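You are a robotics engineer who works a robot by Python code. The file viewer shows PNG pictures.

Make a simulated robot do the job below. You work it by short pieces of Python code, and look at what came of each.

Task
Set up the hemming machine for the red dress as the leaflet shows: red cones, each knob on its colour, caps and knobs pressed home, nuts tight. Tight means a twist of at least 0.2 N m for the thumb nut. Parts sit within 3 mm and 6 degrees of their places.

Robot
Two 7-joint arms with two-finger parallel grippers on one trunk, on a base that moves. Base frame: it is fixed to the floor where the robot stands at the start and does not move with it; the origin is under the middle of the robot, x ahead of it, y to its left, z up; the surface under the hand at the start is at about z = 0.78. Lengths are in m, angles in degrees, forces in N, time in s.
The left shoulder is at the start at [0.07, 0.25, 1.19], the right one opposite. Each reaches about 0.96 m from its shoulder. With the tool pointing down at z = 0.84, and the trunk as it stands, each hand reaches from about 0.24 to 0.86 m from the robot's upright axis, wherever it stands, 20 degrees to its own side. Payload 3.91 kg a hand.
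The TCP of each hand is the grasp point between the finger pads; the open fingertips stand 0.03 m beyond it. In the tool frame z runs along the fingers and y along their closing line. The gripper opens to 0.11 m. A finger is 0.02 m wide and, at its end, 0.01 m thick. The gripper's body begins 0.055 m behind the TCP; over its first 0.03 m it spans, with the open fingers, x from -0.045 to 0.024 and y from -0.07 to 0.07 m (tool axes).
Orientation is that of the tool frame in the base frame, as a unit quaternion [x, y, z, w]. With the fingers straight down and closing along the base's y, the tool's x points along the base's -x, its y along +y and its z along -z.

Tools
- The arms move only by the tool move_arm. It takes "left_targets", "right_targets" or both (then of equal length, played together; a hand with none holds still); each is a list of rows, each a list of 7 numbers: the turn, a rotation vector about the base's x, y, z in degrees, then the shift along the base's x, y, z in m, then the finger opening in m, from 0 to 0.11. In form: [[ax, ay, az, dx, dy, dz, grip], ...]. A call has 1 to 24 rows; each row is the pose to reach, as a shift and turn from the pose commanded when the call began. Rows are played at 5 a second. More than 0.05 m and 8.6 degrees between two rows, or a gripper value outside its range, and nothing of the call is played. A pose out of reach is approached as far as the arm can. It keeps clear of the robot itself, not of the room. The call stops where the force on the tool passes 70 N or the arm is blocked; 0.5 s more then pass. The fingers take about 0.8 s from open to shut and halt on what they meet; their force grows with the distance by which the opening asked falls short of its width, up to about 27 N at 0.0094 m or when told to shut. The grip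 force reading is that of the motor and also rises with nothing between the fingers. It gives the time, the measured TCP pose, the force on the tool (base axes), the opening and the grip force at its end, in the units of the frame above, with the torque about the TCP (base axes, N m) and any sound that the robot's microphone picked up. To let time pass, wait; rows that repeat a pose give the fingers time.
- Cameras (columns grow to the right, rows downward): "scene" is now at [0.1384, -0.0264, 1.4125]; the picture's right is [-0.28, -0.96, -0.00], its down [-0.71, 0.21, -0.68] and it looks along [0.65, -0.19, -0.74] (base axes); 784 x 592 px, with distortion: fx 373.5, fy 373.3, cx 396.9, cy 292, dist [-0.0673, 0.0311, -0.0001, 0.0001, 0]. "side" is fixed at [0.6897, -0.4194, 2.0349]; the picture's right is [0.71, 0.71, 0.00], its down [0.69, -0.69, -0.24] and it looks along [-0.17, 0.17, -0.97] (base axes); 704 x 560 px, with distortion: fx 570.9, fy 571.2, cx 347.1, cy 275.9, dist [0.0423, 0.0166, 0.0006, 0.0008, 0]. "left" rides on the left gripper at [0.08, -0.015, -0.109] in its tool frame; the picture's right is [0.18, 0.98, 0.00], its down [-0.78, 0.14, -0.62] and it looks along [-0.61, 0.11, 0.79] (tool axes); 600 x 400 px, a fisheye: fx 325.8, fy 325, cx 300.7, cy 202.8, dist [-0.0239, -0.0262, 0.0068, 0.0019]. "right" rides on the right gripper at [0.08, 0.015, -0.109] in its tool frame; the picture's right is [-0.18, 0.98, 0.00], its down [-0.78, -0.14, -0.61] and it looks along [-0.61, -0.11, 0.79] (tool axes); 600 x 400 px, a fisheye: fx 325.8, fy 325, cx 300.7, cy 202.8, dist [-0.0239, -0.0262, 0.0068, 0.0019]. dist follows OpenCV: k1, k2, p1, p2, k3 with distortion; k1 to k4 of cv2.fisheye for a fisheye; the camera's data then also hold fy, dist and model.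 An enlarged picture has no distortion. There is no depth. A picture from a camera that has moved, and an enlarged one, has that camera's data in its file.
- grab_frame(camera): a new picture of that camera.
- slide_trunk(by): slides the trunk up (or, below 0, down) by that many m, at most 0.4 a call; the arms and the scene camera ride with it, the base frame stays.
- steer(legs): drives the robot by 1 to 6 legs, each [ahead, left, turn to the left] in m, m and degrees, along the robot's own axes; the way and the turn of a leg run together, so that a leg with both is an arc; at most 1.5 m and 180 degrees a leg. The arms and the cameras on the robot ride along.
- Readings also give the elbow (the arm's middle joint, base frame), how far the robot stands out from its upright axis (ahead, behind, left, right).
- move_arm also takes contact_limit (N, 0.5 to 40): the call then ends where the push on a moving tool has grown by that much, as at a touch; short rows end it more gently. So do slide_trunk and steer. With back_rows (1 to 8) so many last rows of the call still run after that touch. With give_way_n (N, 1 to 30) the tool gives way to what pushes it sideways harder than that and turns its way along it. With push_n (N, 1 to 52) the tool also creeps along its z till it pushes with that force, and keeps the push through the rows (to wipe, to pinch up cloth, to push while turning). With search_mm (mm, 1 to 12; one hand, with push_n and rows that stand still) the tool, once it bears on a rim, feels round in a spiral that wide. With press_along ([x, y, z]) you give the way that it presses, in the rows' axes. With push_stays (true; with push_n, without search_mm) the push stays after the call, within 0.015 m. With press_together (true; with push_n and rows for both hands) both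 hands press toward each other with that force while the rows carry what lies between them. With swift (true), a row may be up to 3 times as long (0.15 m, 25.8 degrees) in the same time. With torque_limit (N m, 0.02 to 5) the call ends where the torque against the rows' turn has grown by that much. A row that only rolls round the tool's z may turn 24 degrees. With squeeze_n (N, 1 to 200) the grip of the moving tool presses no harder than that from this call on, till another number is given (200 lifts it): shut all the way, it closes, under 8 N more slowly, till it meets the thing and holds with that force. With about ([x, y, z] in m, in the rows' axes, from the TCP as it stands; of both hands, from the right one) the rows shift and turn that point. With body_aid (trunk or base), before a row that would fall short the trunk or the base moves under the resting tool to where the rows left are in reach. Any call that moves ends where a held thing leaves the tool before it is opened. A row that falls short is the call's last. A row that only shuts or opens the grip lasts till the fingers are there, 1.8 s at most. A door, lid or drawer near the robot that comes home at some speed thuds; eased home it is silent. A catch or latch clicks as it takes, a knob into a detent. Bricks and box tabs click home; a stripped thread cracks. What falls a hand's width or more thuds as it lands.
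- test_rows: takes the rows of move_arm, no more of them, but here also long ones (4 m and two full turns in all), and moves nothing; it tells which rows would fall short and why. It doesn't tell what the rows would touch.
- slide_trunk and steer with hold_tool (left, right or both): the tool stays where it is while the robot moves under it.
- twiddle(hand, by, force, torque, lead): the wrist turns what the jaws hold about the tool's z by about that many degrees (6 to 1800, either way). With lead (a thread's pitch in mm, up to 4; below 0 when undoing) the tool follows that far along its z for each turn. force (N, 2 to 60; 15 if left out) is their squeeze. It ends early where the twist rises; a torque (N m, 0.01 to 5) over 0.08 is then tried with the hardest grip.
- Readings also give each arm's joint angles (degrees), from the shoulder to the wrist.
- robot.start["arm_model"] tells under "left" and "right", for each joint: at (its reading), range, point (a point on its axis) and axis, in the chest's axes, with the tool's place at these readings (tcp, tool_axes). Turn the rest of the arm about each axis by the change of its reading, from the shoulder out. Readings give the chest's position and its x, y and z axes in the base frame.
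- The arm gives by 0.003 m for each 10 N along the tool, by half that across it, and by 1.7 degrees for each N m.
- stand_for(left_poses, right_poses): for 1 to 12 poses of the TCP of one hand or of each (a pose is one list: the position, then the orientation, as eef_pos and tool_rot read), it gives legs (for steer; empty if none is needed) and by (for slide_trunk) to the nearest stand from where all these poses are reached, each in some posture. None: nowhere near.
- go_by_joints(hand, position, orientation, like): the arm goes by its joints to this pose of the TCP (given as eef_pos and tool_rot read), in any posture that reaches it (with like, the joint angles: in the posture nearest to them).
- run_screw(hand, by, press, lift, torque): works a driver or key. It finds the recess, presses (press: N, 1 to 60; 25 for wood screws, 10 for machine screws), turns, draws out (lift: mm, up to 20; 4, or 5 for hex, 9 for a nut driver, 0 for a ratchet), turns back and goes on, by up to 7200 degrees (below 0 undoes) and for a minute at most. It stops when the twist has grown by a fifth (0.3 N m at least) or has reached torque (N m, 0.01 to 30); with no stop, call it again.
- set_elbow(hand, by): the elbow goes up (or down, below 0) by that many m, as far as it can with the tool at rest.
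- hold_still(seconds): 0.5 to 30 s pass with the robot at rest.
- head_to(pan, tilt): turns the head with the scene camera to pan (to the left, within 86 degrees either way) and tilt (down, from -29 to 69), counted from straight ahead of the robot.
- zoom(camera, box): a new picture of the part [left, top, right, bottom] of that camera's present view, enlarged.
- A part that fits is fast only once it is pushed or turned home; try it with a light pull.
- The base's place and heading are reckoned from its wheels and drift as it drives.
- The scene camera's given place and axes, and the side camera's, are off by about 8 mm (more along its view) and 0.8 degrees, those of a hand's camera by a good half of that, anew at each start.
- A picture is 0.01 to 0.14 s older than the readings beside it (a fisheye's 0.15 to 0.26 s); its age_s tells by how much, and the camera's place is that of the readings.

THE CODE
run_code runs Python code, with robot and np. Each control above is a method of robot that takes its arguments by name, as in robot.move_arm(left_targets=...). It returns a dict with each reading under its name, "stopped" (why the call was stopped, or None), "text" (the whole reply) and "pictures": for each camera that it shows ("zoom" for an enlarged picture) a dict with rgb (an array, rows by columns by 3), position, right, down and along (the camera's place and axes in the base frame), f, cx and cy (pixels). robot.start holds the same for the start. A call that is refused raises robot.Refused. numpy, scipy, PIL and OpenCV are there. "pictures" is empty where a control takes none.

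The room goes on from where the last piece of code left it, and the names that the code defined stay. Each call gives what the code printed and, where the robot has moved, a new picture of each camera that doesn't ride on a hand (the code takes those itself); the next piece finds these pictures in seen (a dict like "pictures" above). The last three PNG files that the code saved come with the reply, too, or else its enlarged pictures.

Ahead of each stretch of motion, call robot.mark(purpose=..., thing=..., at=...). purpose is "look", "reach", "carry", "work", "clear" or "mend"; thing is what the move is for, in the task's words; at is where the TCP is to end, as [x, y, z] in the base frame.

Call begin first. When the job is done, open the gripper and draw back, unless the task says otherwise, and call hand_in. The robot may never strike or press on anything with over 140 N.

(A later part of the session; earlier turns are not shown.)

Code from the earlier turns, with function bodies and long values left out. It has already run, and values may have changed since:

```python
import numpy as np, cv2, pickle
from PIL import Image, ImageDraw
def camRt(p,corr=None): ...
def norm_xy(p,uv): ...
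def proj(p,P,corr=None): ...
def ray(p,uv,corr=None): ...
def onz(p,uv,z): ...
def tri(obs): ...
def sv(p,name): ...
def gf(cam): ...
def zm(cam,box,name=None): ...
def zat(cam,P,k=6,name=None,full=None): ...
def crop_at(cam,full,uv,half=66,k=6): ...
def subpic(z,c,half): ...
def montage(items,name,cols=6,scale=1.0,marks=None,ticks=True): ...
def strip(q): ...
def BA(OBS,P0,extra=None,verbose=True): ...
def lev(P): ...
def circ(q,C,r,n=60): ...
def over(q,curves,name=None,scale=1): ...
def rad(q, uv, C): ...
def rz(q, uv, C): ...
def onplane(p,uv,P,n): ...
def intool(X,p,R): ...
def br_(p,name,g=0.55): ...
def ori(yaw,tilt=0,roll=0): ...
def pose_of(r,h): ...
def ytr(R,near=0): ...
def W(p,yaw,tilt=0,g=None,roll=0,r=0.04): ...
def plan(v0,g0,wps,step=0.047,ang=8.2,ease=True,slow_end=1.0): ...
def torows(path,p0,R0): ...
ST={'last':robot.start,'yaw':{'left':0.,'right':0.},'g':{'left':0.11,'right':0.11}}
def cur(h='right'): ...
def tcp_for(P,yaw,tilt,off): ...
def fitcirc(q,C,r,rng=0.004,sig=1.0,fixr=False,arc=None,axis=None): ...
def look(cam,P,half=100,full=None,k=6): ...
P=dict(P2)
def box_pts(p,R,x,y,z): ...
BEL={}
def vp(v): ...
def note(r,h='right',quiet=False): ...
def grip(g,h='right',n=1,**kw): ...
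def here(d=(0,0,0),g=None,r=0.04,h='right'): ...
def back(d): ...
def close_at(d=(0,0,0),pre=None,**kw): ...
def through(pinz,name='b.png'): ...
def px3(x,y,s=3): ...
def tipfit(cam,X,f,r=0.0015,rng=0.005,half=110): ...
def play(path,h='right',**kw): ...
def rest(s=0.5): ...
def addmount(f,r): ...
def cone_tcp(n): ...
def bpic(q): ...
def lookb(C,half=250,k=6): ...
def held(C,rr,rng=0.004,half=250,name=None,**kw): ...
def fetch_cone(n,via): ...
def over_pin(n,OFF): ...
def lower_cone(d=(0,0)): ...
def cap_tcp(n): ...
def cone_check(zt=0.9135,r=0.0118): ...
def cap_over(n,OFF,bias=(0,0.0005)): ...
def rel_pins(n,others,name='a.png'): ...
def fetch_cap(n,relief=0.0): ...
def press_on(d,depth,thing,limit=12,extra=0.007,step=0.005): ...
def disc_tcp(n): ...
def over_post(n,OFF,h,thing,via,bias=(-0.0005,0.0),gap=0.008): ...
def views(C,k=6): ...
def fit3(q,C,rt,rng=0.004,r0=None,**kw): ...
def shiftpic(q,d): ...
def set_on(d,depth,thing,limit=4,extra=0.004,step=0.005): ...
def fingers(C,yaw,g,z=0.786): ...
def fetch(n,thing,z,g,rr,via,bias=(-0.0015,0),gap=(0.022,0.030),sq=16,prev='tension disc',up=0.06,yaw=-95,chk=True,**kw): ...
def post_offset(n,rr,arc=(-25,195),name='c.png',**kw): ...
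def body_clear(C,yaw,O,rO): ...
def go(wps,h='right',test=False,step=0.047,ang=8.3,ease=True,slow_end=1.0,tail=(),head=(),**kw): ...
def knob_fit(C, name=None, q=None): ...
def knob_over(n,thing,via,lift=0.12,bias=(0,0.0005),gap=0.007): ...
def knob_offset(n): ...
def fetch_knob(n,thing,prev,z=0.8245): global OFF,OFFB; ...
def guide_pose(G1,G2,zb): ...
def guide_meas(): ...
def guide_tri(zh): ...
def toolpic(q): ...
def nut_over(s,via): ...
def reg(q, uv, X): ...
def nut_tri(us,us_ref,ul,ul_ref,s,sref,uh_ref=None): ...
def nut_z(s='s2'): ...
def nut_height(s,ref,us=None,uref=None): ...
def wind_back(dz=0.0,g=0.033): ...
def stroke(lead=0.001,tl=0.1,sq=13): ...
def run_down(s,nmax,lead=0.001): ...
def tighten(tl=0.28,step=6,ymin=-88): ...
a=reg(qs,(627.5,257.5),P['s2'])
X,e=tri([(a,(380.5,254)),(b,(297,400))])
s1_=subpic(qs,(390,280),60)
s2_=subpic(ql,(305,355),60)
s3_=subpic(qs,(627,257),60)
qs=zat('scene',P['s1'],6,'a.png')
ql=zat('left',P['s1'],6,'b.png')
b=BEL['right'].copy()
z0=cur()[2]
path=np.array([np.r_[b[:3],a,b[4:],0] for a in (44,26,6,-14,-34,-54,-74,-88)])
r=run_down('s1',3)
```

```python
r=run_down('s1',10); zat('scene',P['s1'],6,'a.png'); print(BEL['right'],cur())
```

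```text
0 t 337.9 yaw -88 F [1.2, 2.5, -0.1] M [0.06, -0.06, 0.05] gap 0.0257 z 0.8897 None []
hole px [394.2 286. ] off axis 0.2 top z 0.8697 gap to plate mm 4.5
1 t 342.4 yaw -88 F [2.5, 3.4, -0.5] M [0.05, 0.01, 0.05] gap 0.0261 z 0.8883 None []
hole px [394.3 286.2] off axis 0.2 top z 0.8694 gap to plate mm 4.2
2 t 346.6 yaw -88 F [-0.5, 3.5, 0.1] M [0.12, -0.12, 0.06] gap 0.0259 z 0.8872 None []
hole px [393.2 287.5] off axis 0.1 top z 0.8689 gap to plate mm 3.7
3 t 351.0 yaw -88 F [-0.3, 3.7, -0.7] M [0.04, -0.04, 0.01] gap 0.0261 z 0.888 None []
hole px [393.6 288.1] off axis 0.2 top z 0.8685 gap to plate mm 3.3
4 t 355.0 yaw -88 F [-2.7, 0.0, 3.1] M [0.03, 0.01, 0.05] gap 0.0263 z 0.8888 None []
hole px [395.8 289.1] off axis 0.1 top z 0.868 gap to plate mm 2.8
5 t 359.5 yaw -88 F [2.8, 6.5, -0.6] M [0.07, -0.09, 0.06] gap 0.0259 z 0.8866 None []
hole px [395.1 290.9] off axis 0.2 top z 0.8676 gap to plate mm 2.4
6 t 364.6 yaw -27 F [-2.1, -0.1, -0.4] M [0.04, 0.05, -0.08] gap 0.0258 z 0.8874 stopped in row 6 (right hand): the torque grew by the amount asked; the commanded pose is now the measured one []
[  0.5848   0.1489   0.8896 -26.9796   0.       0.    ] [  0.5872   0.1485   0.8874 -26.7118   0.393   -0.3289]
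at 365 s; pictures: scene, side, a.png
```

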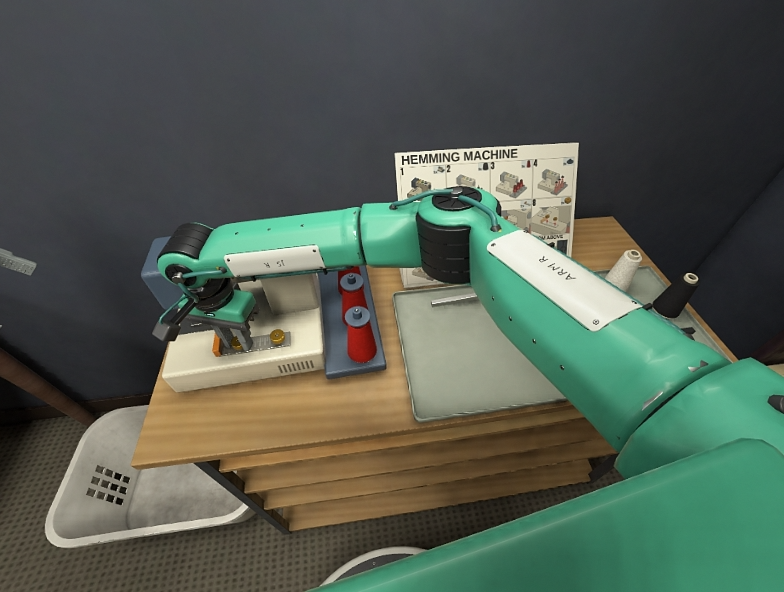

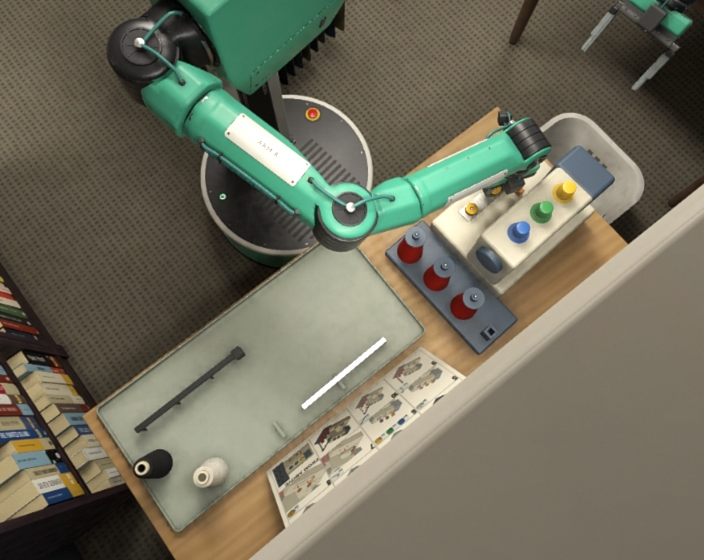

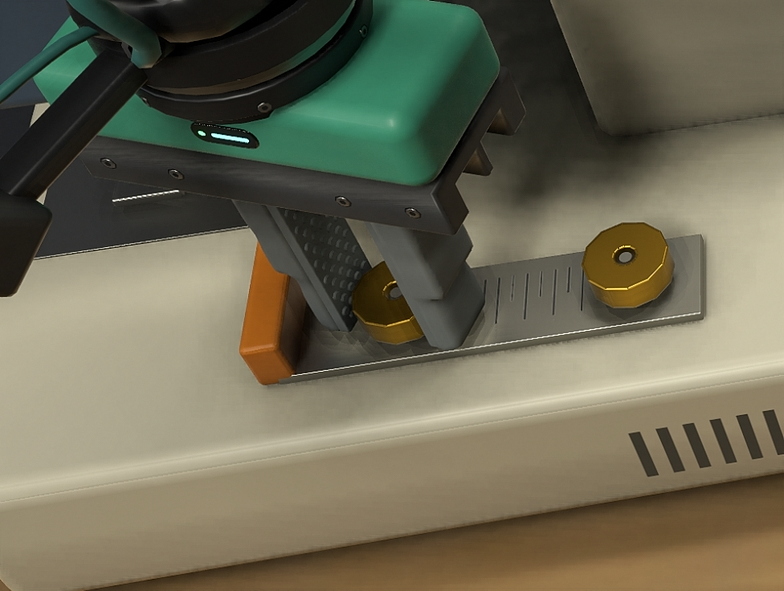

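```python
import inspect
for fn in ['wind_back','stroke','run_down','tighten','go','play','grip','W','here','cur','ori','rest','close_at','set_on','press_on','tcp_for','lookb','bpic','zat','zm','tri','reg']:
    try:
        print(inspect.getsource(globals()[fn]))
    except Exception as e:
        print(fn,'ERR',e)
print(BEL, cur())
```

```text
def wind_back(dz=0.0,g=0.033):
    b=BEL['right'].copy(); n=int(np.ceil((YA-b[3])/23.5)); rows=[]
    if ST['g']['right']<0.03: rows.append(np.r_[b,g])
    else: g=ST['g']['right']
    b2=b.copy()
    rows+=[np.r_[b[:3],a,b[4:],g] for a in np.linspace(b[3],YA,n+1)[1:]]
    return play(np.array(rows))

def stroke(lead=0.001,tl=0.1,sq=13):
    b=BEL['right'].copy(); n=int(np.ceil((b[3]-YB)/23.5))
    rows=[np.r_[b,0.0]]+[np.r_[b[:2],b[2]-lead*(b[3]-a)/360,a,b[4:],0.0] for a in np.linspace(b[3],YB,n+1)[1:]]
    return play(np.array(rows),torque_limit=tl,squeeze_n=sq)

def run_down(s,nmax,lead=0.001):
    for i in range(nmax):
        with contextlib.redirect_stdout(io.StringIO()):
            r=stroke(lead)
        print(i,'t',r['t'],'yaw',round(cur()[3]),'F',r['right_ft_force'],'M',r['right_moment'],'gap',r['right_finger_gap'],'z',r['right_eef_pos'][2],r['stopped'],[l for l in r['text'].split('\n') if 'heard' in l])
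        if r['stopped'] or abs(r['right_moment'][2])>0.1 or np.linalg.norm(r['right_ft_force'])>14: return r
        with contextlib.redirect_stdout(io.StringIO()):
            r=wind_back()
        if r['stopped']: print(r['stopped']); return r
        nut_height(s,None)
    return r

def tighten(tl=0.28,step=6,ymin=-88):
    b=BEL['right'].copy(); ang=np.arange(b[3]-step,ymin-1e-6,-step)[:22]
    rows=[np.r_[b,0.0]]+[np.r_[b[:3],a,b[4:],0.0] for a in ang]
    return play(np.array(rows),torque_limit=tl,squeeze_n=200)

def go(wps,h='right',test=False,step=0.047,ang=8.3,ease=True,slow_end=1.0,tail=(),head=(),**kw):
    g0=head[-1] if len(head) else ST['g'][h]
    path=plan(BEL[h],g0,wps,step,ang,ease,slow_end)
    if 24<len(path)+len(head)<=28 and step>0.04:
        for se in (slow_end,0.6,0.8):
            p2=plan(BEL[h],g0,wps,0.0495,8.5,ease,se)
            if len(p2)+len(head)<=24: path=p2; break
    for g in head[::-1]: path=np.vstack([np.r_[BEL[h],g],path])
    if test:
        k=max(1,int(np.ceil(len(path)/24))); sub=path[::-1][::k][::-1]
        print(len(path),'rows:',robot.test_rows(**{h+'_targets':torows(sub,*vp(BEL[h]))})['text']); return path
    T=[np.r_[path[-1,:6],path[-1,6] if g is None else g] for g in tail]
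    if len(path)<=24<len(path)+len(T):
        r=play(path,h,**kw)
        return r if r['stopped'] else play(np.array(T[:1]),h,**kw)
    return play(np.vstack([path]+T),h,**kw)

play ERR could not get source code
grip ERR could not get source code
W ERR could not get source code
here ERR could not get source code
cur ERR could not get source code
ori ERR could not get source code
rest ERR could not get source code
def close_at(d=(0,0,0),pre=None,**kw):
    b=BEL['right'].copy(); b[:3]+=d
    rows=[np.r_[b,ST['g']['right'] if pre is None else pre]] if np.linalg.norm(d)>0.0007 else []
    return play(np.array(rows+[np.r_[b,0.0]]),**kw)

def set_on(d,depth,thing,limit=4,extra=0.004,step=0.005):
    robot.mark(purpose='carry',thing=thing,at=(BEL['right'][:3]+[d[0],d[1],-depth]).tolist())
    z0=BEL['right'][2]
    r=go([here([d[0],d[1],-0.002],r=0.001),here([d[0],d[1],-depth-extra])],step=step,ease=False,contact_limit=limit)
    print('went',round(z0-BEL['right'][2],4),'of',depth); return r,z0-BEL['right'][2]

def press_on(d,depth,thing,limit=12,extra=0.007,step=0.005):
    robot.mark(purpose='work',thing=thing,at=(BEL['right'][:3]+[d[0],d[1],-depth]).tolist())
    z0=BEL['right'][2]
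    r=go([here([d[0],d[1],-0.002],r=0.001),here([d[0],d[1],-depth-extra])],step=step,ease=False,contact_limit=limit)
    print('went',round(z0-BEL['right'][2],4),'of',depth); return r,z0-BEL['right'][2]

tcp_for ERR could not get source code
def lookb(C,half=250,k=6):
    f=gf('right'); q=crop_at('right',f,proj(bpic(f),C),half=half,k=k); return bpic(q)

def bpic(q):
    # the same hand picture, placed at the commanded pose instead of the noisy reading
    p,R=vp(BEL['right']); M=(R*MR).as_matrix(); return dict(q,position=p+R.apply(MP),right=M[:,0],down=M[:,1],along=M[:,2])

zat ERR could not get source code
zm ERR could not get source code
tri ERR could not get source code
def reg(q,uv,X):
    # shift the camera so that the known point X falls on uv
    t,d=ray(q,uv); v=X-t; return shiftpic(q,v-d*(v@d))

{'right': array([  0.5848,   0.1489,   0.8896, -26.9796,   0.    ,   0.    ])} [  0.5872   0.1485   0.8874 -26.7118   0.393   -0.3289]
at 365 s; pictures: none, as the robot has not moved
```

```python
BEL['right'][3]=cur()[3]
robot.mark(purpose='work',thing='thumb nut',at=BEL['right'][:3].tolist())
r=wind_back()
b=BEL['right'].copy()
ang=np.r_[np.linspace(b[3],b[3]-84,8)[1:],np.arange(b[3]-90,b[3]-111,-6)]
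rows=[np.r_[b,0.0]]+[np.r_[b[:3],a,b[4:],0.0] for a in ang]
r=play(np.array(rows),torque_limit=0.4,squeeze_n=200)
print(r['right_moment'],BEL['right'],cur())
```

```text
t 366.2 stop None pos [0.5875 0.148  0.8872] ytr [49.8   0.51 -0.01] read-bel [ 2.7 -0.9 -2.4] F [-0.5, -0.1, -0.5] M [-0.02, 0.0, -0.01] gap 0.0326 gf 0.1 q [  82.   -5.  -98.   68.  -95.   80. -156.]
t 371.3 stop None pos [0.5875 0.1487 0.887 ] ytr [-57.39   0.46  -0.12] read-bel [ 2.7 -0.2 -2.6] F [0.8, 2.7, 0.2] M [0.06, -0.05, 0.3] gap 0.0254 gf 27.4 q [ 80.  -4. -96.  68. -98.  81. -49.]
[0.06, -0.05, 0.3] [  0.5848   0.1489   0.8896 -58.       0.       0.    ] [  0.5875   0.1487   0.887  -57.3861   0.4572  -0.1196]
at 371 s; pictures: scene, side
```

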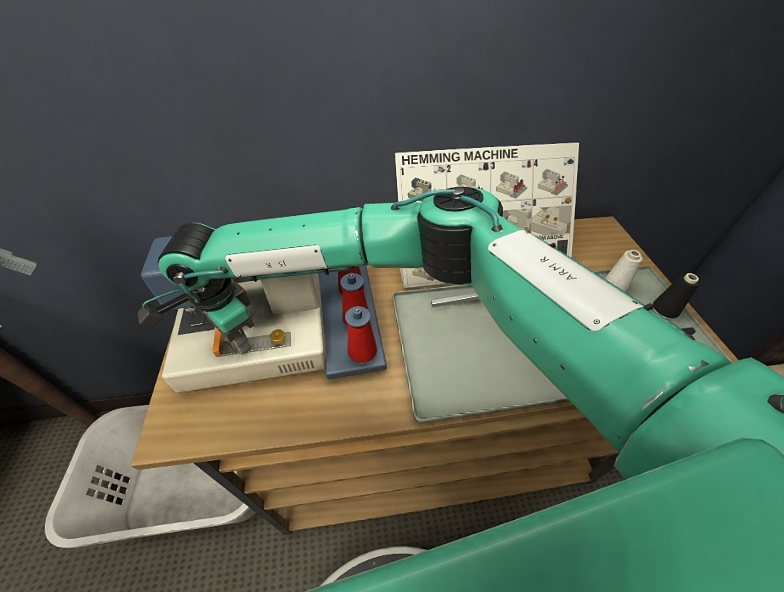

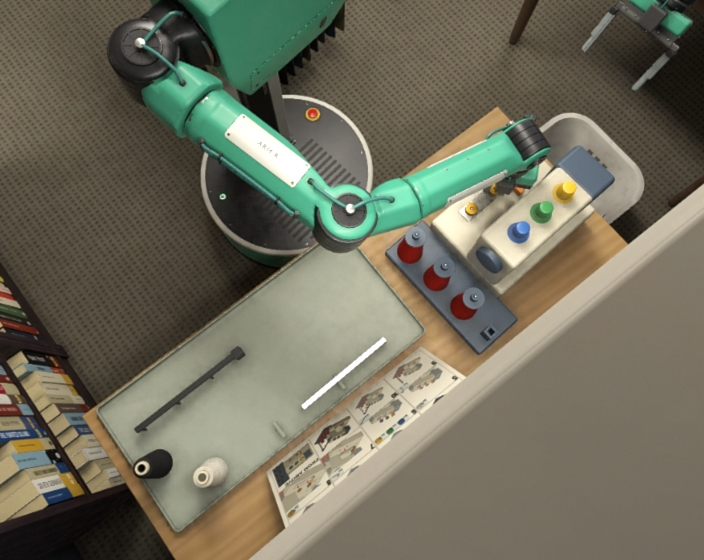

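```python
S0=gf('side'); C0=gf('scene')
zmast=zat('side',[0.623,-0.36,0.805],k=5,name='a.png',full=S0)
zsock=zat('side',[0.787,-0.088,0.843],k=6,name='b.png',full=S0)
zarm=zat('side',[0.416,-0.61,0.82],k=4.5,name='c.png',full=S0)
print({k:v for k,v in P.items()})
```

```text
{'Kb': array([ 0.6118, -0.5147,  0.803 ]), 'Kg': array([ 0.563 , -0.4821,  0.803 ]), 'Ky': array([ 0.5584, -0.7617,  0.803 ]), 'c1': array([ 0.5778, -0.2085,  0.8908]), 'c2': array([ 0.5657, -0.3342,  0.8907]), 'c3': array([ 0.5201, -0.5521,  0.8908]), 'cap1': array([ 0.458 , -0.2235,  0.8011]), 'cap2': array([ 0.5562, -0.4096,  0.8012]), 'cap3': array([ 0.4728, -0.6232,  0.8012]), 'd1': array([ 0.4401, -0.1695,  0.7924]), 'd2': array([ 0.3705, -0.5774,  0.7924]), 'd3': array([ 0.5938, -0.5787,  0.7924]), 'g1': array([ 0.468 , -0.3464,  0.7873]), 'g2': array([ 0.4635, -0.416 ,  0.7873]), 'hA': array([ 0.6573, -0.2094,  0.8189]), 'hB': array([ 0.377 , -0.4705,  0.819 ]), 'hC': array([ 0.3554, -0.7281,  0.819 ]), 'kb': array([0.688 , 0.0447, 1.0293]), 'kg': array([0.6929, 0.1042, 1.0293]), 'ky': array([0.6975, 0.164 , 1.0293]), 'n1': array([ 0.4005, -0.2301,  0.7982]), 'n2': array([ 0.5106, -0.2938,  0.7982]), 'p1': array([ 0.5443, -0.0688,  0.9364]), 'p2': array([ 0.6284, -0.0755,  0.9364]), 'p3': array([ 0.7131, -0.082 ,  0.9364]), 's1': array([0.5863, 0.1478, 0.8667]), 's2': array([0.5807, 0.0781, 0.8667]), 'black': array([ 0.4807, -0.7586,  0.8908]), 'white': array([ 0.5749, -0.6904,  0.8908])}
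at 371 s; pictures: a.png, b.png, c.png
```

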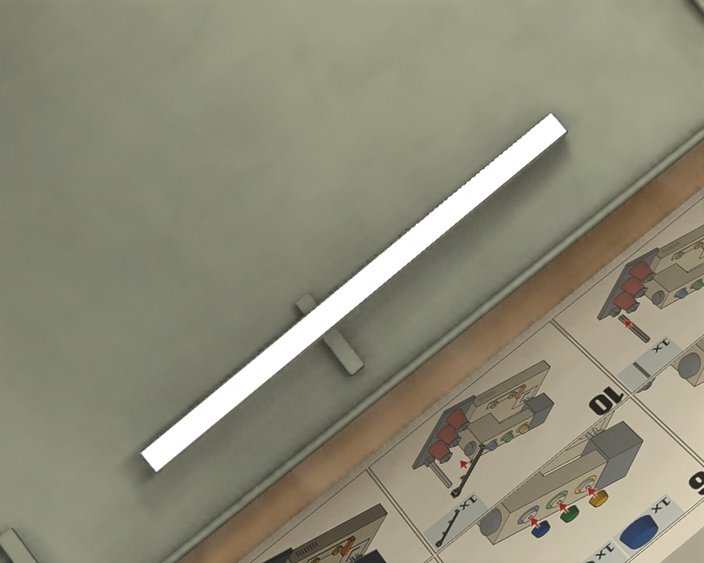

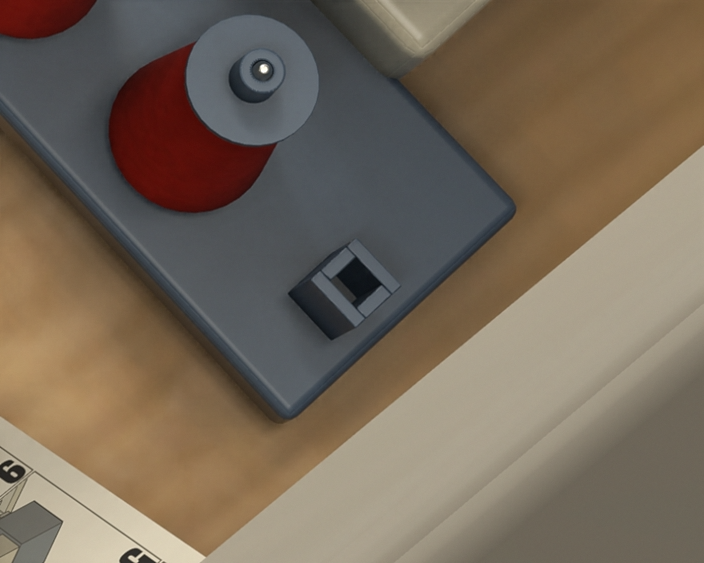

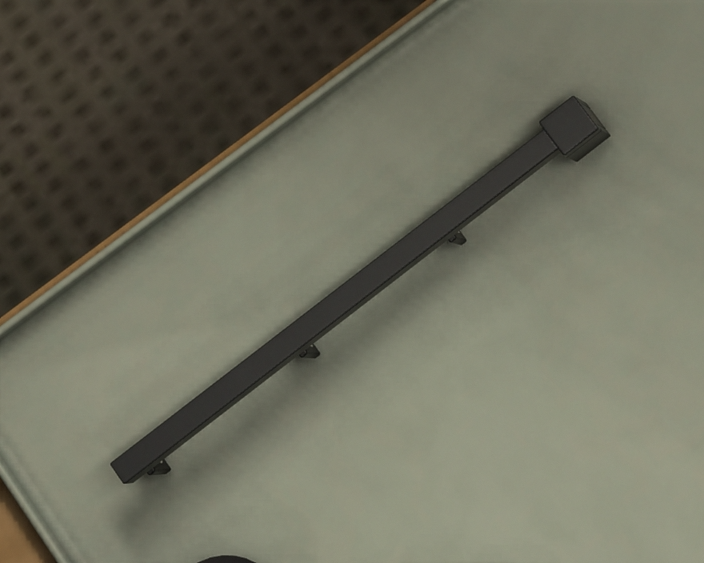

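View leaf.png

```text
The path leaf.png is not an absolute path, it should start with `/`. Maybe you meant /leaf.png?
```

```python
import os
print(os.path.abspath('leaf.png'))
im=Image.open('leaf.png'); print(im.size); im.save('d.png')
zs2=zat('scene',[0.63,-0.28,0.80],k=6,name='a.png',full=C0)
```

```text
/workdir/runs/start0/leaf.png
(784, 591)
at 371 s; pictures: d.png, a.png
```

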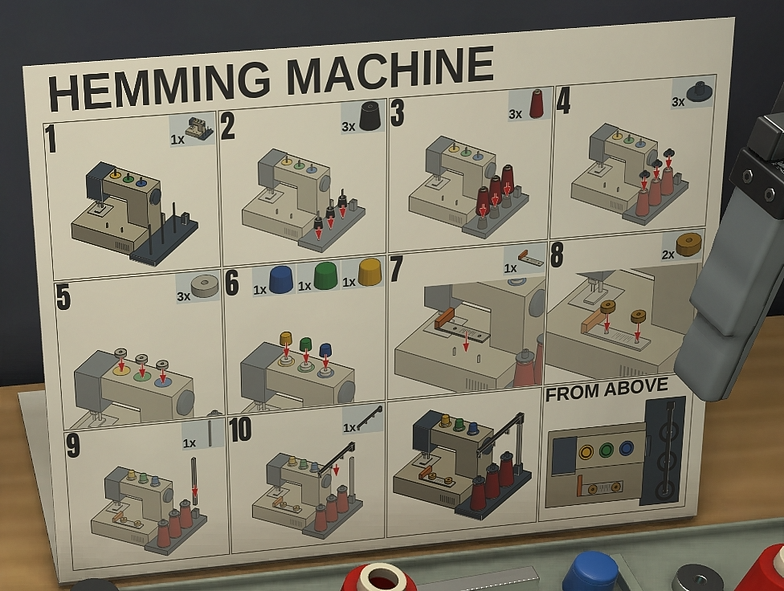

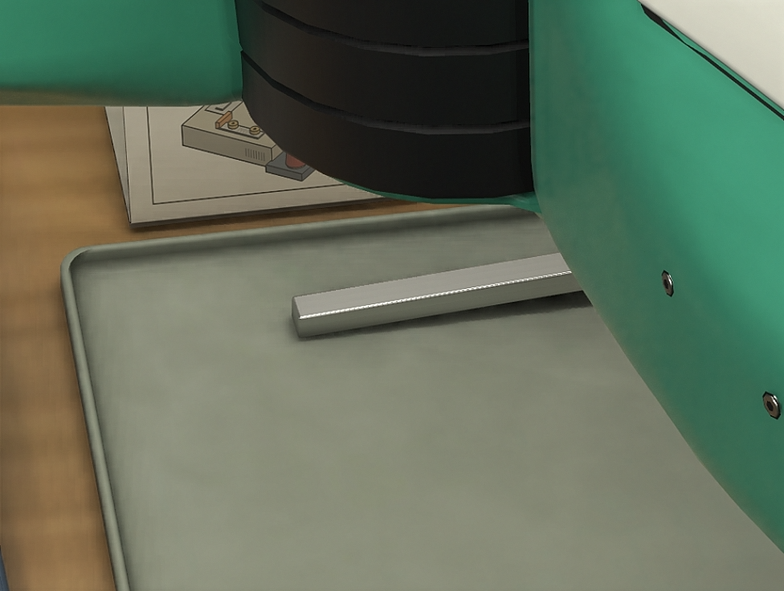

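```python
A1,e=tri([(zmast,(552,113)),(zs2,(300,318))]); print(A1,e)
A2,e=tri([(zmast,(567,131)),(zs2,(294,296))]); print(A2,e, np.linalg.norm(A1-A2))
print('bottom', onplane(zs2,(300,338),A1,[1,-0.1,0]))
for z in (0.806,0.8085,0.811):
    B1=onz(zmast,(141,454),z);B2=onz(zmast,(157,472),z); print(z,B1,B2,np.linalg.norm(B1-B2),np.linalg.norm((B1+B2-A1-A2)/2))
for z in (0.843,):
    c=[onz(zsock,uv,z) for uv in [(356,239),(400,287),(357,326),(313,277)]]; print(np.round(c,4),np.mean(c,0),[np.linalg.norm(c[i]-c[i-1]) for i in range(4)])
    c=[onz(zsock,uv,z) for uv in [(356,258),(381,286),(357,307),(333,280)]]; print(np.round(c,4),np.mean(c,0),[np.linalg.norm(c[i]-c[i-1]) for i in range(4)])
Image.fromarray(zsock['rgb']).crop((270,220,420,350)).resize((900,780),Image.BICUBIC).save('a.png')
Image.fromarray(np.clip((zarm['rgb']/255.)**0.55*255,0,255).astype(np.uint8)).crop((500,70,650,200)).resize((900,780),Image.BICUBIC).save('b.png')
```

```text
[ 0.6332 -0.2464  0.7943] [np.float64(0.2), np.float64(0.2)]
[ 0.6433 -0.2476  0.7951] [np.float64(0.1), np.float64(0.1)] 0.010241970295825511
bottom [ 0.6331 -0.2475  0.7824]
0.806 [ 0.6095 -0.4725  0.806 ] [ 0.6195 -0.473   0.806 ] 0.010045686858331937 0.22725260886551094
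0.8085 [ 0.6097 -0.4724  0.8085] [ 0.6197 -0.4729  0.8085] 0.010025221991124678 0.22726244629630374
0.811 [ 0.6098 -0.4723  0.811 ] [ 0.6198 -0.4728  0.811 ] 0.010004757123917421 0.22729994461778655
[[ 0.7776 -0.0765  0.843 ]
 [ 0.7995 -0.0785  0.843 ]
 [ 0.7977 -0.0991  0.843 ]
 [ 0.7757 -0.0969  0.843 ]] [ 0.7876 -0.0878  0.843 ] [np.float64(0.020479431692252418), np.float64(0.021925743266501155), np.float64(0.020651969321568157), np.float64(0.022119818146479692)]
[[ 0.782  -0.0815  0.843 ]
 [ 0.7945 -0.0829  0.843 ]
 [ 0.7934 -0.0941  0.843 ]
 [ 0.7813 -0.0929  0.843 ]] [ 0.7878 -0.0879  0.843 ] [np.float64(0.011355486554046642), np.float64(0.012633810382516063), np.float64(0.011350231093255137), np.float64(0.012140709318977148)]
at 371 s; pictures: a.png, b.png
```

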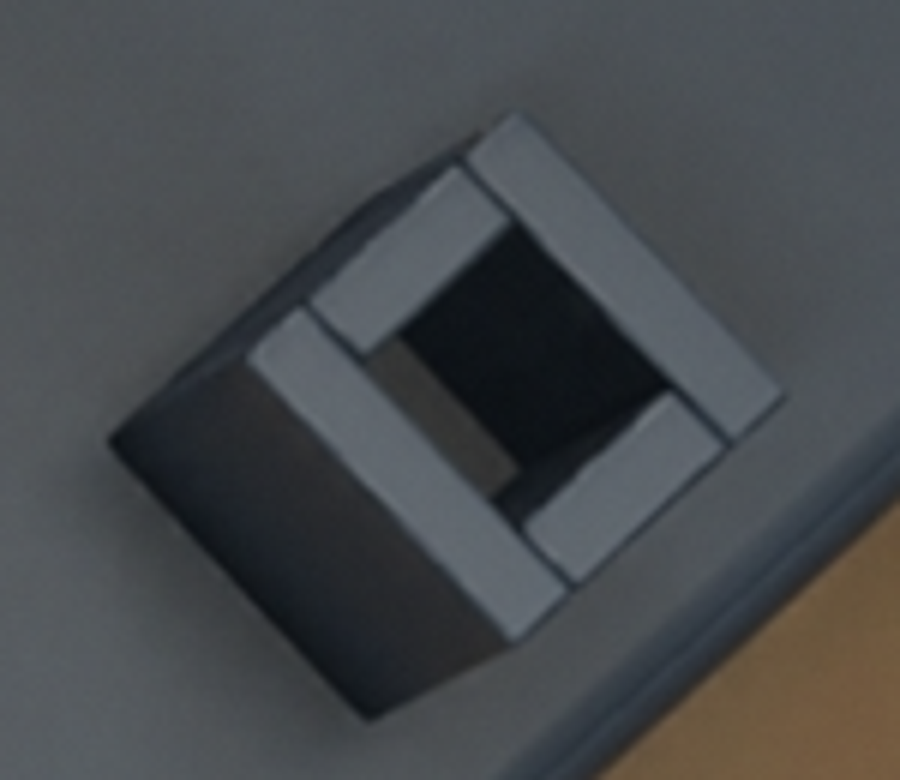

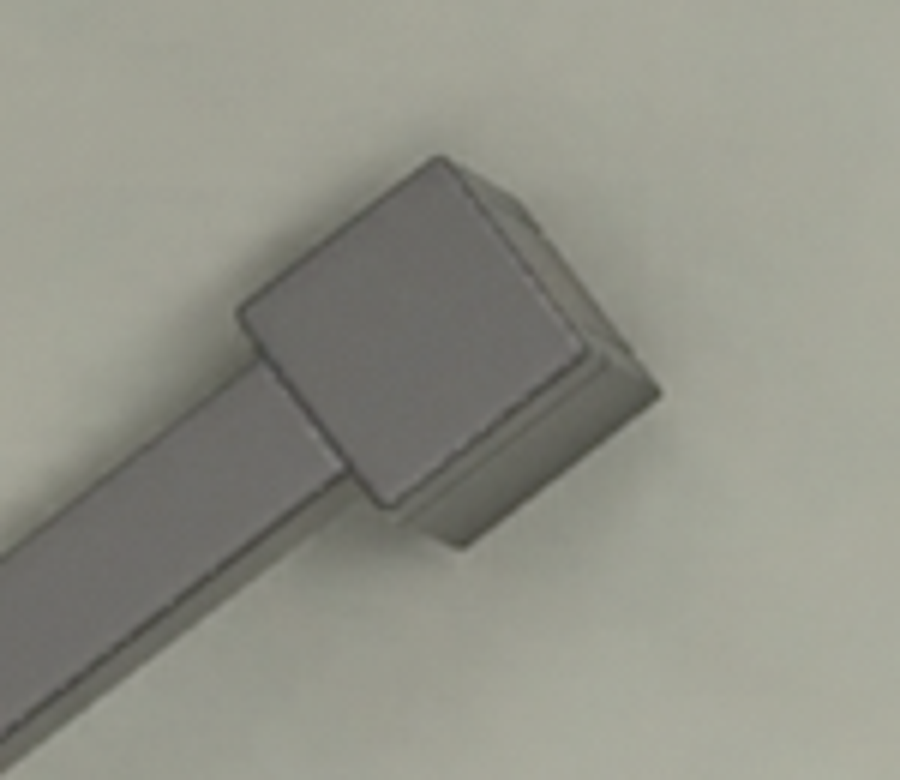

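```python
def up(q,box,s,name,gam=1.0):
    im=np.clip((np.asarray(q['rgb'])/255.)**gam*255,0,255).astype(np.uint8)
    Image.fromarray(im).crop(box).resize(((box[2]-box[0])*s,(box[3]-box[1])*s),Image.BICUBIC).save(name)
    return lambda X,Y:(box[0]+(X+0.5)/s-0.5,box[1]+(Y+0.5)/s-0.5)
fs=lambda X,Y:(270+(X+0.5)/6-0.5,220+(Y+0.5)/6-0.5)
for L in ([(518,111),(786,397),(516,645),(246,357)],[(514,222),(672,390),(519,528),(362,360)]):
    c=[onz(zsock,fs(*uv),0.843) for uv in L]; print(np.mean(c,0),np.round([np.linalg.norm(c[i]-c[i-1])*1000 for i in range(4)],2),[round(np.degrees(np.arctan2(*(c[i]-c[i-1])[1::-1])),1) for i in range(4)])
fa=lambda X,Y:(500+(X+0.5)/6-0.5,70+(Y+0.5)/6-0.5)
c=[onz(zarm,fa(*uv),0.8165) for uv in [(440,152),(593,352),(385,513),(234,315)]]; print(np.mean(c,0),np.round([np.linalg.norm(c[i]-c[i-1])*1000 for i in range(4)],2),[round(np.degrees(np.arctan2(*(c[i]-c[i-1])[1::-1])),1) for i in range(4)])
f1=up(zs2,(275,270,425,360),6,'a.png',0.8)
f2=up(zmast,(500,95,590,185),9,'b.png',0.8)
f3=up(zmast,(120,400,210,490),9,'c.png',0.8)
```

```text
[ 0.7875 -0.088   0.843 ] [21.82 21.99 21.74 22.09] [np.float64(85.3), np.float64(-4.6), np.float64(-94.5), np.float64(175.6)]
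[ 0.7874 -0.0879  0.843 ] [12.2  12.93 12.22 12.88] [np.float64(85.3), np.float64(-4.4), np.float64(-94.9), np.float64(175.5)]
[ 0.4341 -0.4909  0.8165] [20.1  20.12 20.07 19.85] [np.float64(83.7), np.float64(-6.6), np.float64(-97.0), np.float64(173.5)]
at 371 s; pictures: a.png, b.png, c.png
```

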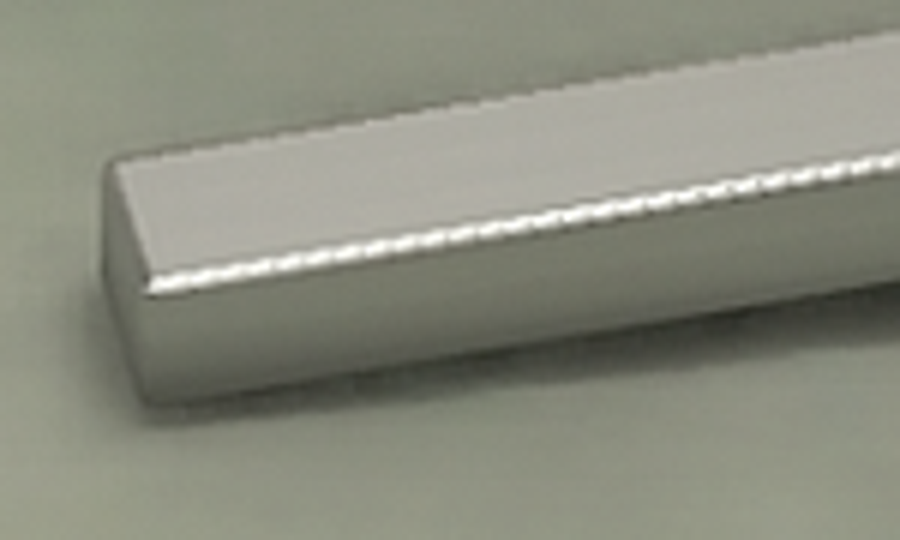

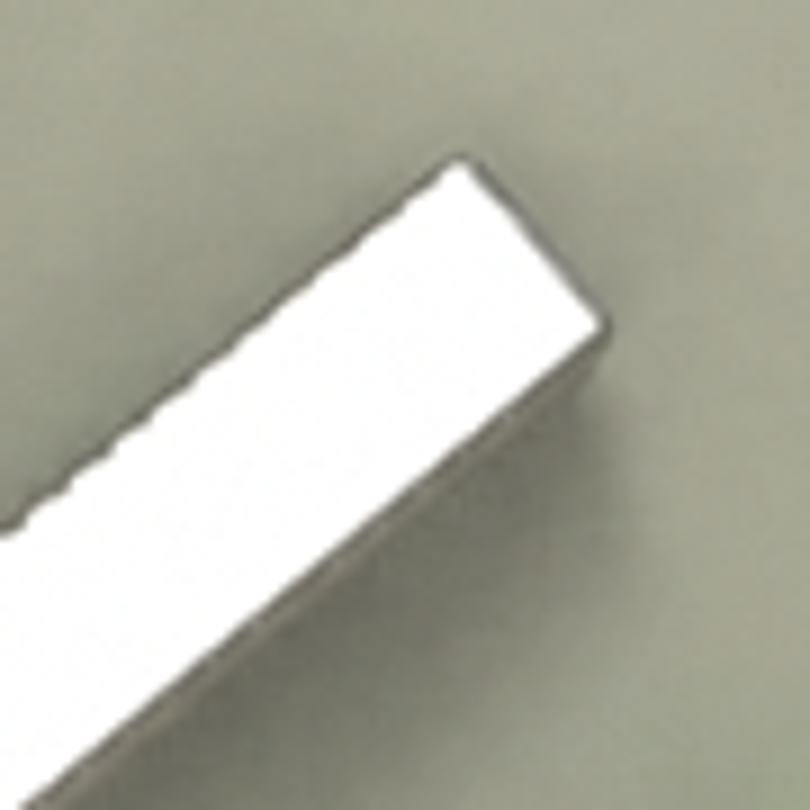

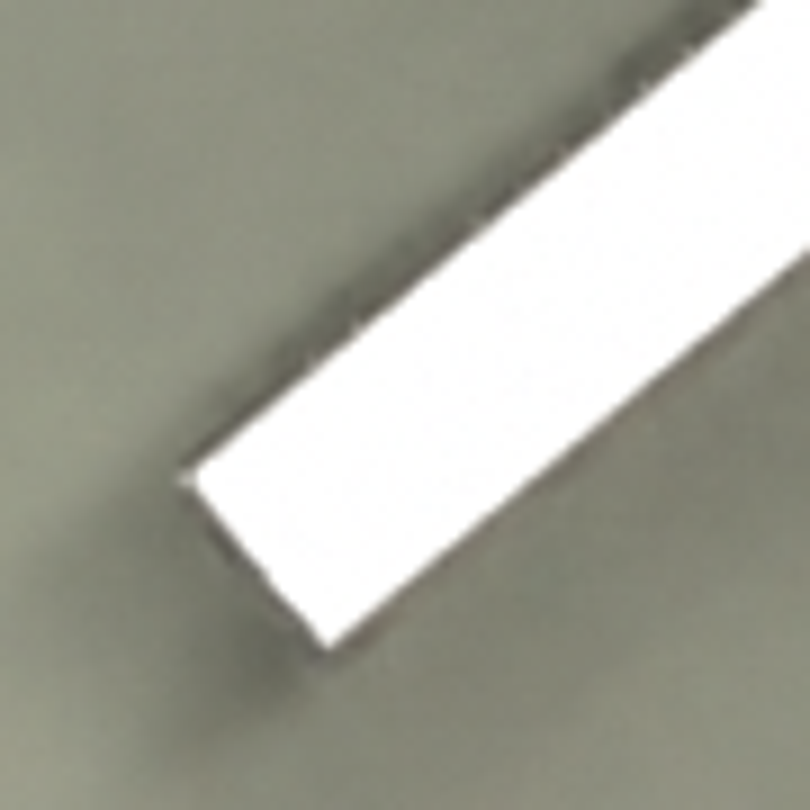

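```python
f2=lambda X,Y:(500+(X+0.5)/9-0.5,95+(Y+0.5)/9-0.5); f3=lambda X,Y:(120+(X+0.5)/9-0.5,400+(Y+0.5)/9-0.5)
A1,e=tri([(zmast,f2(460,148)),(zs2,f1(146,288))]); print(A1,e)
A2,e=tri([(zmast,f2(615,327)),(zs2,f1(108,158))]); print(A2,e,np.linalg.norm(A1-A2))
Ab=onplane(zs2,f1(146,407),A1,[0.995,-0.104,0]); print(Ab)
B1=onz(zmast,f3(176,478),0.8085);B2=onz(zmast,f3(329,660),0.8085); print(B1,B2,np.linalg.norm(B1-B2))
MA=(A1+A2)/2; MB=(B1+B2)/2
# slope from the scene picture: near top edge
E=onplane(zs2,f1(895,160),A1,np.cross(MB-MA,[0,0,1])); print('edge',E,np.degrees(np.arcsin((E[2]-A1[2])/np.linalg.norm(E-A1))))
print(MA,MB,np.linalg.norm(MA-MB),np.degrees(np.arctan2(*(MB-MA)[1::-1])))
print('rest',onz(zmast,(303,297),0.793),onz(zmast,(356,371),0.793))
print(ST['last']['text'])
```

```text
[ 0.6324 -0.246   0.7954] [np.float64(0.2), np.float64(0.2)]
[ 0.6436 -0.2472  0.795 ] [np.float64(0.1), np.float64(0.1)] 0.01125552989148745
[ 0.6324 -0.2467  0.7838]
[ 0.6087 -0.4726  0.8085] [ 0.6197 -0.4734  0.8085] 0.010989970516680282
edge [ 0.6275 -0.2932  0.7985] 3.774398115762148
[ 0.638  -0.2466  0.7952] [ 0.6142 -0.473   0.8085] 0.22798922294591997 -96.00681889486852
rest [ 0.6114 -0.3783  0.793 ] [ 0.6496 -0.3847  0.793 ]
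t: 371.3
left_eef_pos: [0.599, 0.4132, 1.0719]
left_tool_rot: [0.663, 0.665, -0.244, 0.241]
left_ft_force: [-0.5, -0.5, 0.2]
left_moment: [-0.03, -0.02, 0.0]
left_finger_gap: 0.1097
left_grip_force: 0.0
left_joint angles: [70.6, 66.7, -61.0, 84.7, 119.7, -88.2, -71.7]
left_elbow: [0.2386, 0.6083, 1.1584]
right_eef_pos: [0.5875, 0.1487, 0.887]
right_tool_rot: [0.48, 0.877, 0.001, -0.004]
right_ft_force: [0.8, 2.7, 0.2]
right_moment: [0.06, -0.05, 0.3]
right_finger_gap: 0.0254
right_grip_force: 27.4
right_joint angles: [79.8, -4.4, -95.5, 68.0, -97.5, 81.4, -49.2]
right_elbow: [0.4597, -0.1997, 1.1351]
right joints allow a turn about the tool's z of: [220.0, -120.0]
trunk travel left (down, up): [-0.643, 0.297]
robot x, y, heading: [-0.0006, 0.0001, 0.0]
stands out: [0.67, 0.29, 0.686, 0.311]
chest position: [0.0057, 0.003, 1.2074]
chest axes: [[1.0, 0.0, -0.0043], [0.0, 1.0, -0.0026], [0.0043, 0.0026, 1.0]]
head pan, tilt: [-16.3, 47.1]
at 371 s; pictures: none, as the robot has not moved
```

```python
MB[2]=0.8096
u=(MB-MA)/np.linalg.norm(MB-MA); nrm=np.array([0,0,1.])-u*u[2]; nrm/=np.linalg.norm(nrm)
MAc=MA-0.0055*nrm; MBc=MB-0.0055*nrm
G=MAc+0.18*u
yawm,tiltm=-96.0,43.0
zt=ori(yawm,tiltm).apply([0,0,1]); print('zt',zt,'G',G)
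dd=(0.8168-G[2])/-zt[2]; Tm=G-dd*zt; Tm-=ori(yawm,tiltm).apply([0,0.001,0]); print(dd,Tm)
Rm=ori(yawm,tiltm)
botT=Rm.inv().apply(MAc-Tm); topT=Rm.inv().apply(MBc-Tm); print('in tool',botT,topT)
SOCK=np.array([0.7875,-0.088,0.843])
ax=(botT-topT)/0.228; ti=-np.degrees(np.arctan2(ax[0],ax[2])); print('insert tilt',ti,ori(-4.6,ti).apply(ax))
Tin=tcp_for(SOCK-[0,0,0.035],-4.6,ti,botT); print(Tin)
b=BEL['right']
wp1=[W([b[0]-0.004,b[1],0.975],b[3],0,0.036,r=0.04),W([0.56,0.03,1.03],-68,5,r=0.08),W([0.575,-0.17,1.03],-80,20,r=0.1),W(Tm+[-0.005,0.0,0.11],yawm+2,tiltm-4,0.04,r=0.06),W(Tm+[0,0,0.035],yawm,tiltm,0.04)]
path=go(wp1,test=True)
wp2=wp1+[W(Tm,yawm,tiltm),W(Tm+[0,0,0.08],yawm,tiltm),W([0.66,-0.28,1.07],-50,0),W(Tin+[0,0,0.13],-4.6,ti),W(Tin,-4.6,ti)]
path=go(wp2,test=True)
```

```text
zt [ 0.0713  0.6783 -0.7314] G [ 0.6192 -0.4256  0.8011]
0.02150520542781841 [ 0.6167 -0.4401  0.8168]
in tool [0.1236 0.001  0.1523] [-0.033   0.001  -0.0134]
insert tilt -43.37437543255608 [ 0.      0.0001 -1.0002]
[ 0.7727 -0.0878  1.0036]
18 rows: every row is in reach
37 rows: every row is in reach
at 371 s; pictures: scene, side
```

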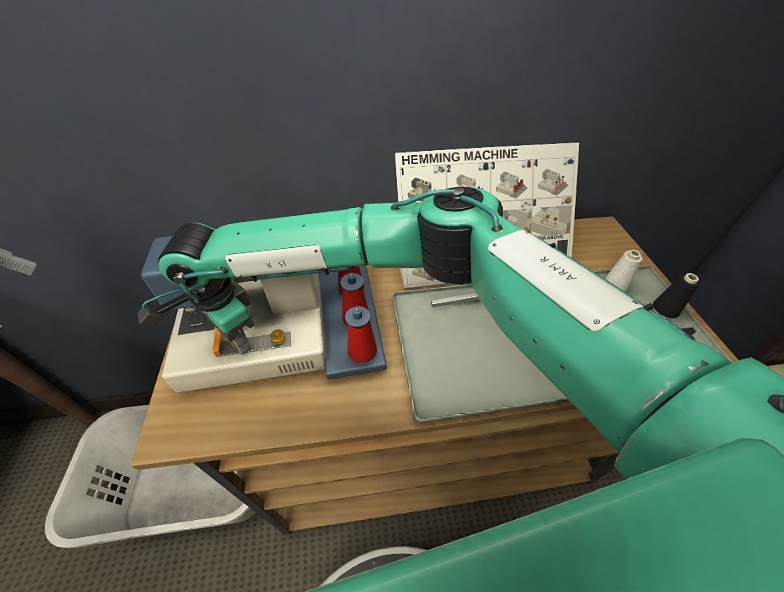

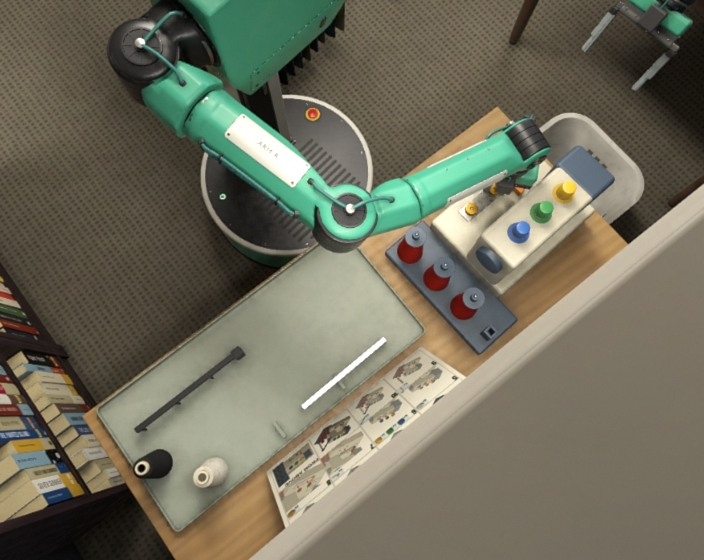

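```python
robot.mark(purpose='clear',thing='thumb nut',at=[float(b[0]-0.004),float(b[1]),0.975])
r=grip(0.036)
robot.mark(purpose='reach',thing='mast',at=Tm.tolist())
wp1=[W([b[0]-0.005,b[1],0.985],b[3],0,0.036,r=0.035),W([0.555,0.04,1.035],-66,4,r=0.08),W([0.575,-0.17,1.035],-80,20,r=0.1),W(Tm+[-0.008,0.0,0.11],yawm+2,tiltm-4,0.036,r=0.06),W(Tm+[0,0,0.033],yawm,tiltm,0.036)]
r=go(wp1,slow_end=0.6,tail=[None])
print(r['right_elbow'])
H=bpic(gf('right')); sv(H,'right.png')
```

```text
t 372.3 stop None pos [0.5865 0.1487 0.8867] ytr [-58.25   0.56  -0.18] read-bel [ 1.7 -0.2 -2.9] F [0.0, -0.7, 0.2] M [0.02, 0.01, 0.0] gap 0.0366 gf 0.1 q [ 80.  -4. -96.  68. -98.  82. -48.]
t 377.3 stop None pos [ 0.6183 -0.4393  0.8484] ytr [-96.24  43.02  -0.37] read-bel [ 1.6  0.8 -1.4] F [-0.1, 0.5, 0.0] M [-0.03, -0.04, 0.02] gap 0.0366 gf 0.0 q [ 56.  61. -72.  69. -55.  70. -92.]
[0.2491, -0.5889, 1.0978]
at 377 s; pictures: scene, side, right.png
```

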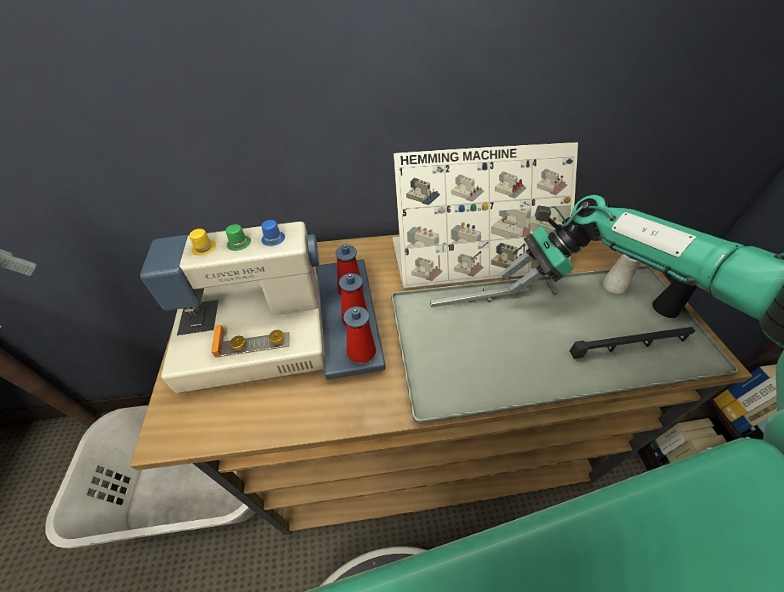

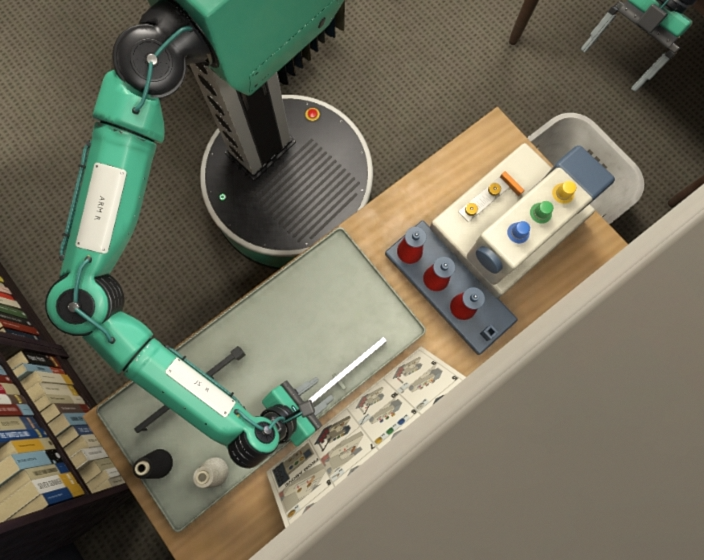

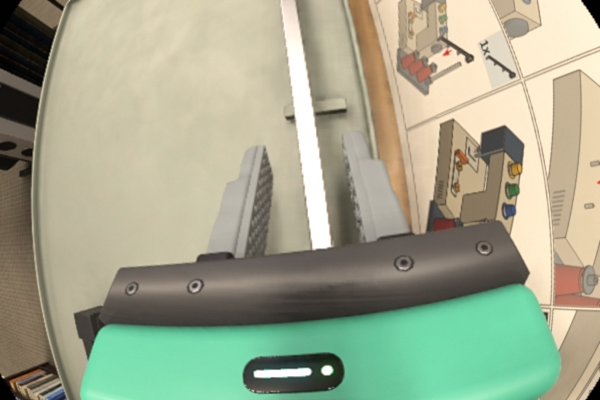

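```python
S1=gf('side'); C1=gf('scene')
print(H['rgb'].shape)
hz=bpic(zm('right',[210,40,420,180+60]))
def box_edges(a,b,e1,e2,h=0.0055):
    return [np.linspace(a+s1*h*e1+s2*h*e2,b+s1*h*e1+s2*h*e2,30) for s1 in (-1,1) for s2 in (1,)]
ex=np.cross(u,nrm)
over(hz,[proj(hz,c) for c in box_edges(MAc,MBc,ex,nrm)] if False else box_edges(MAc,MBc,ex,nrm),'a.png')
zc_arm=zat('scene',[0.42,-0.61,0.81],k=5,name='b.png',full=C1)
zc_g=zat('scene',Tm+[0,0,0.02],k=6,name='c.png',full=C1)
```

```text
(400, 600, 3)
at 377 s; pictures: a.png, b.png, c.png
```

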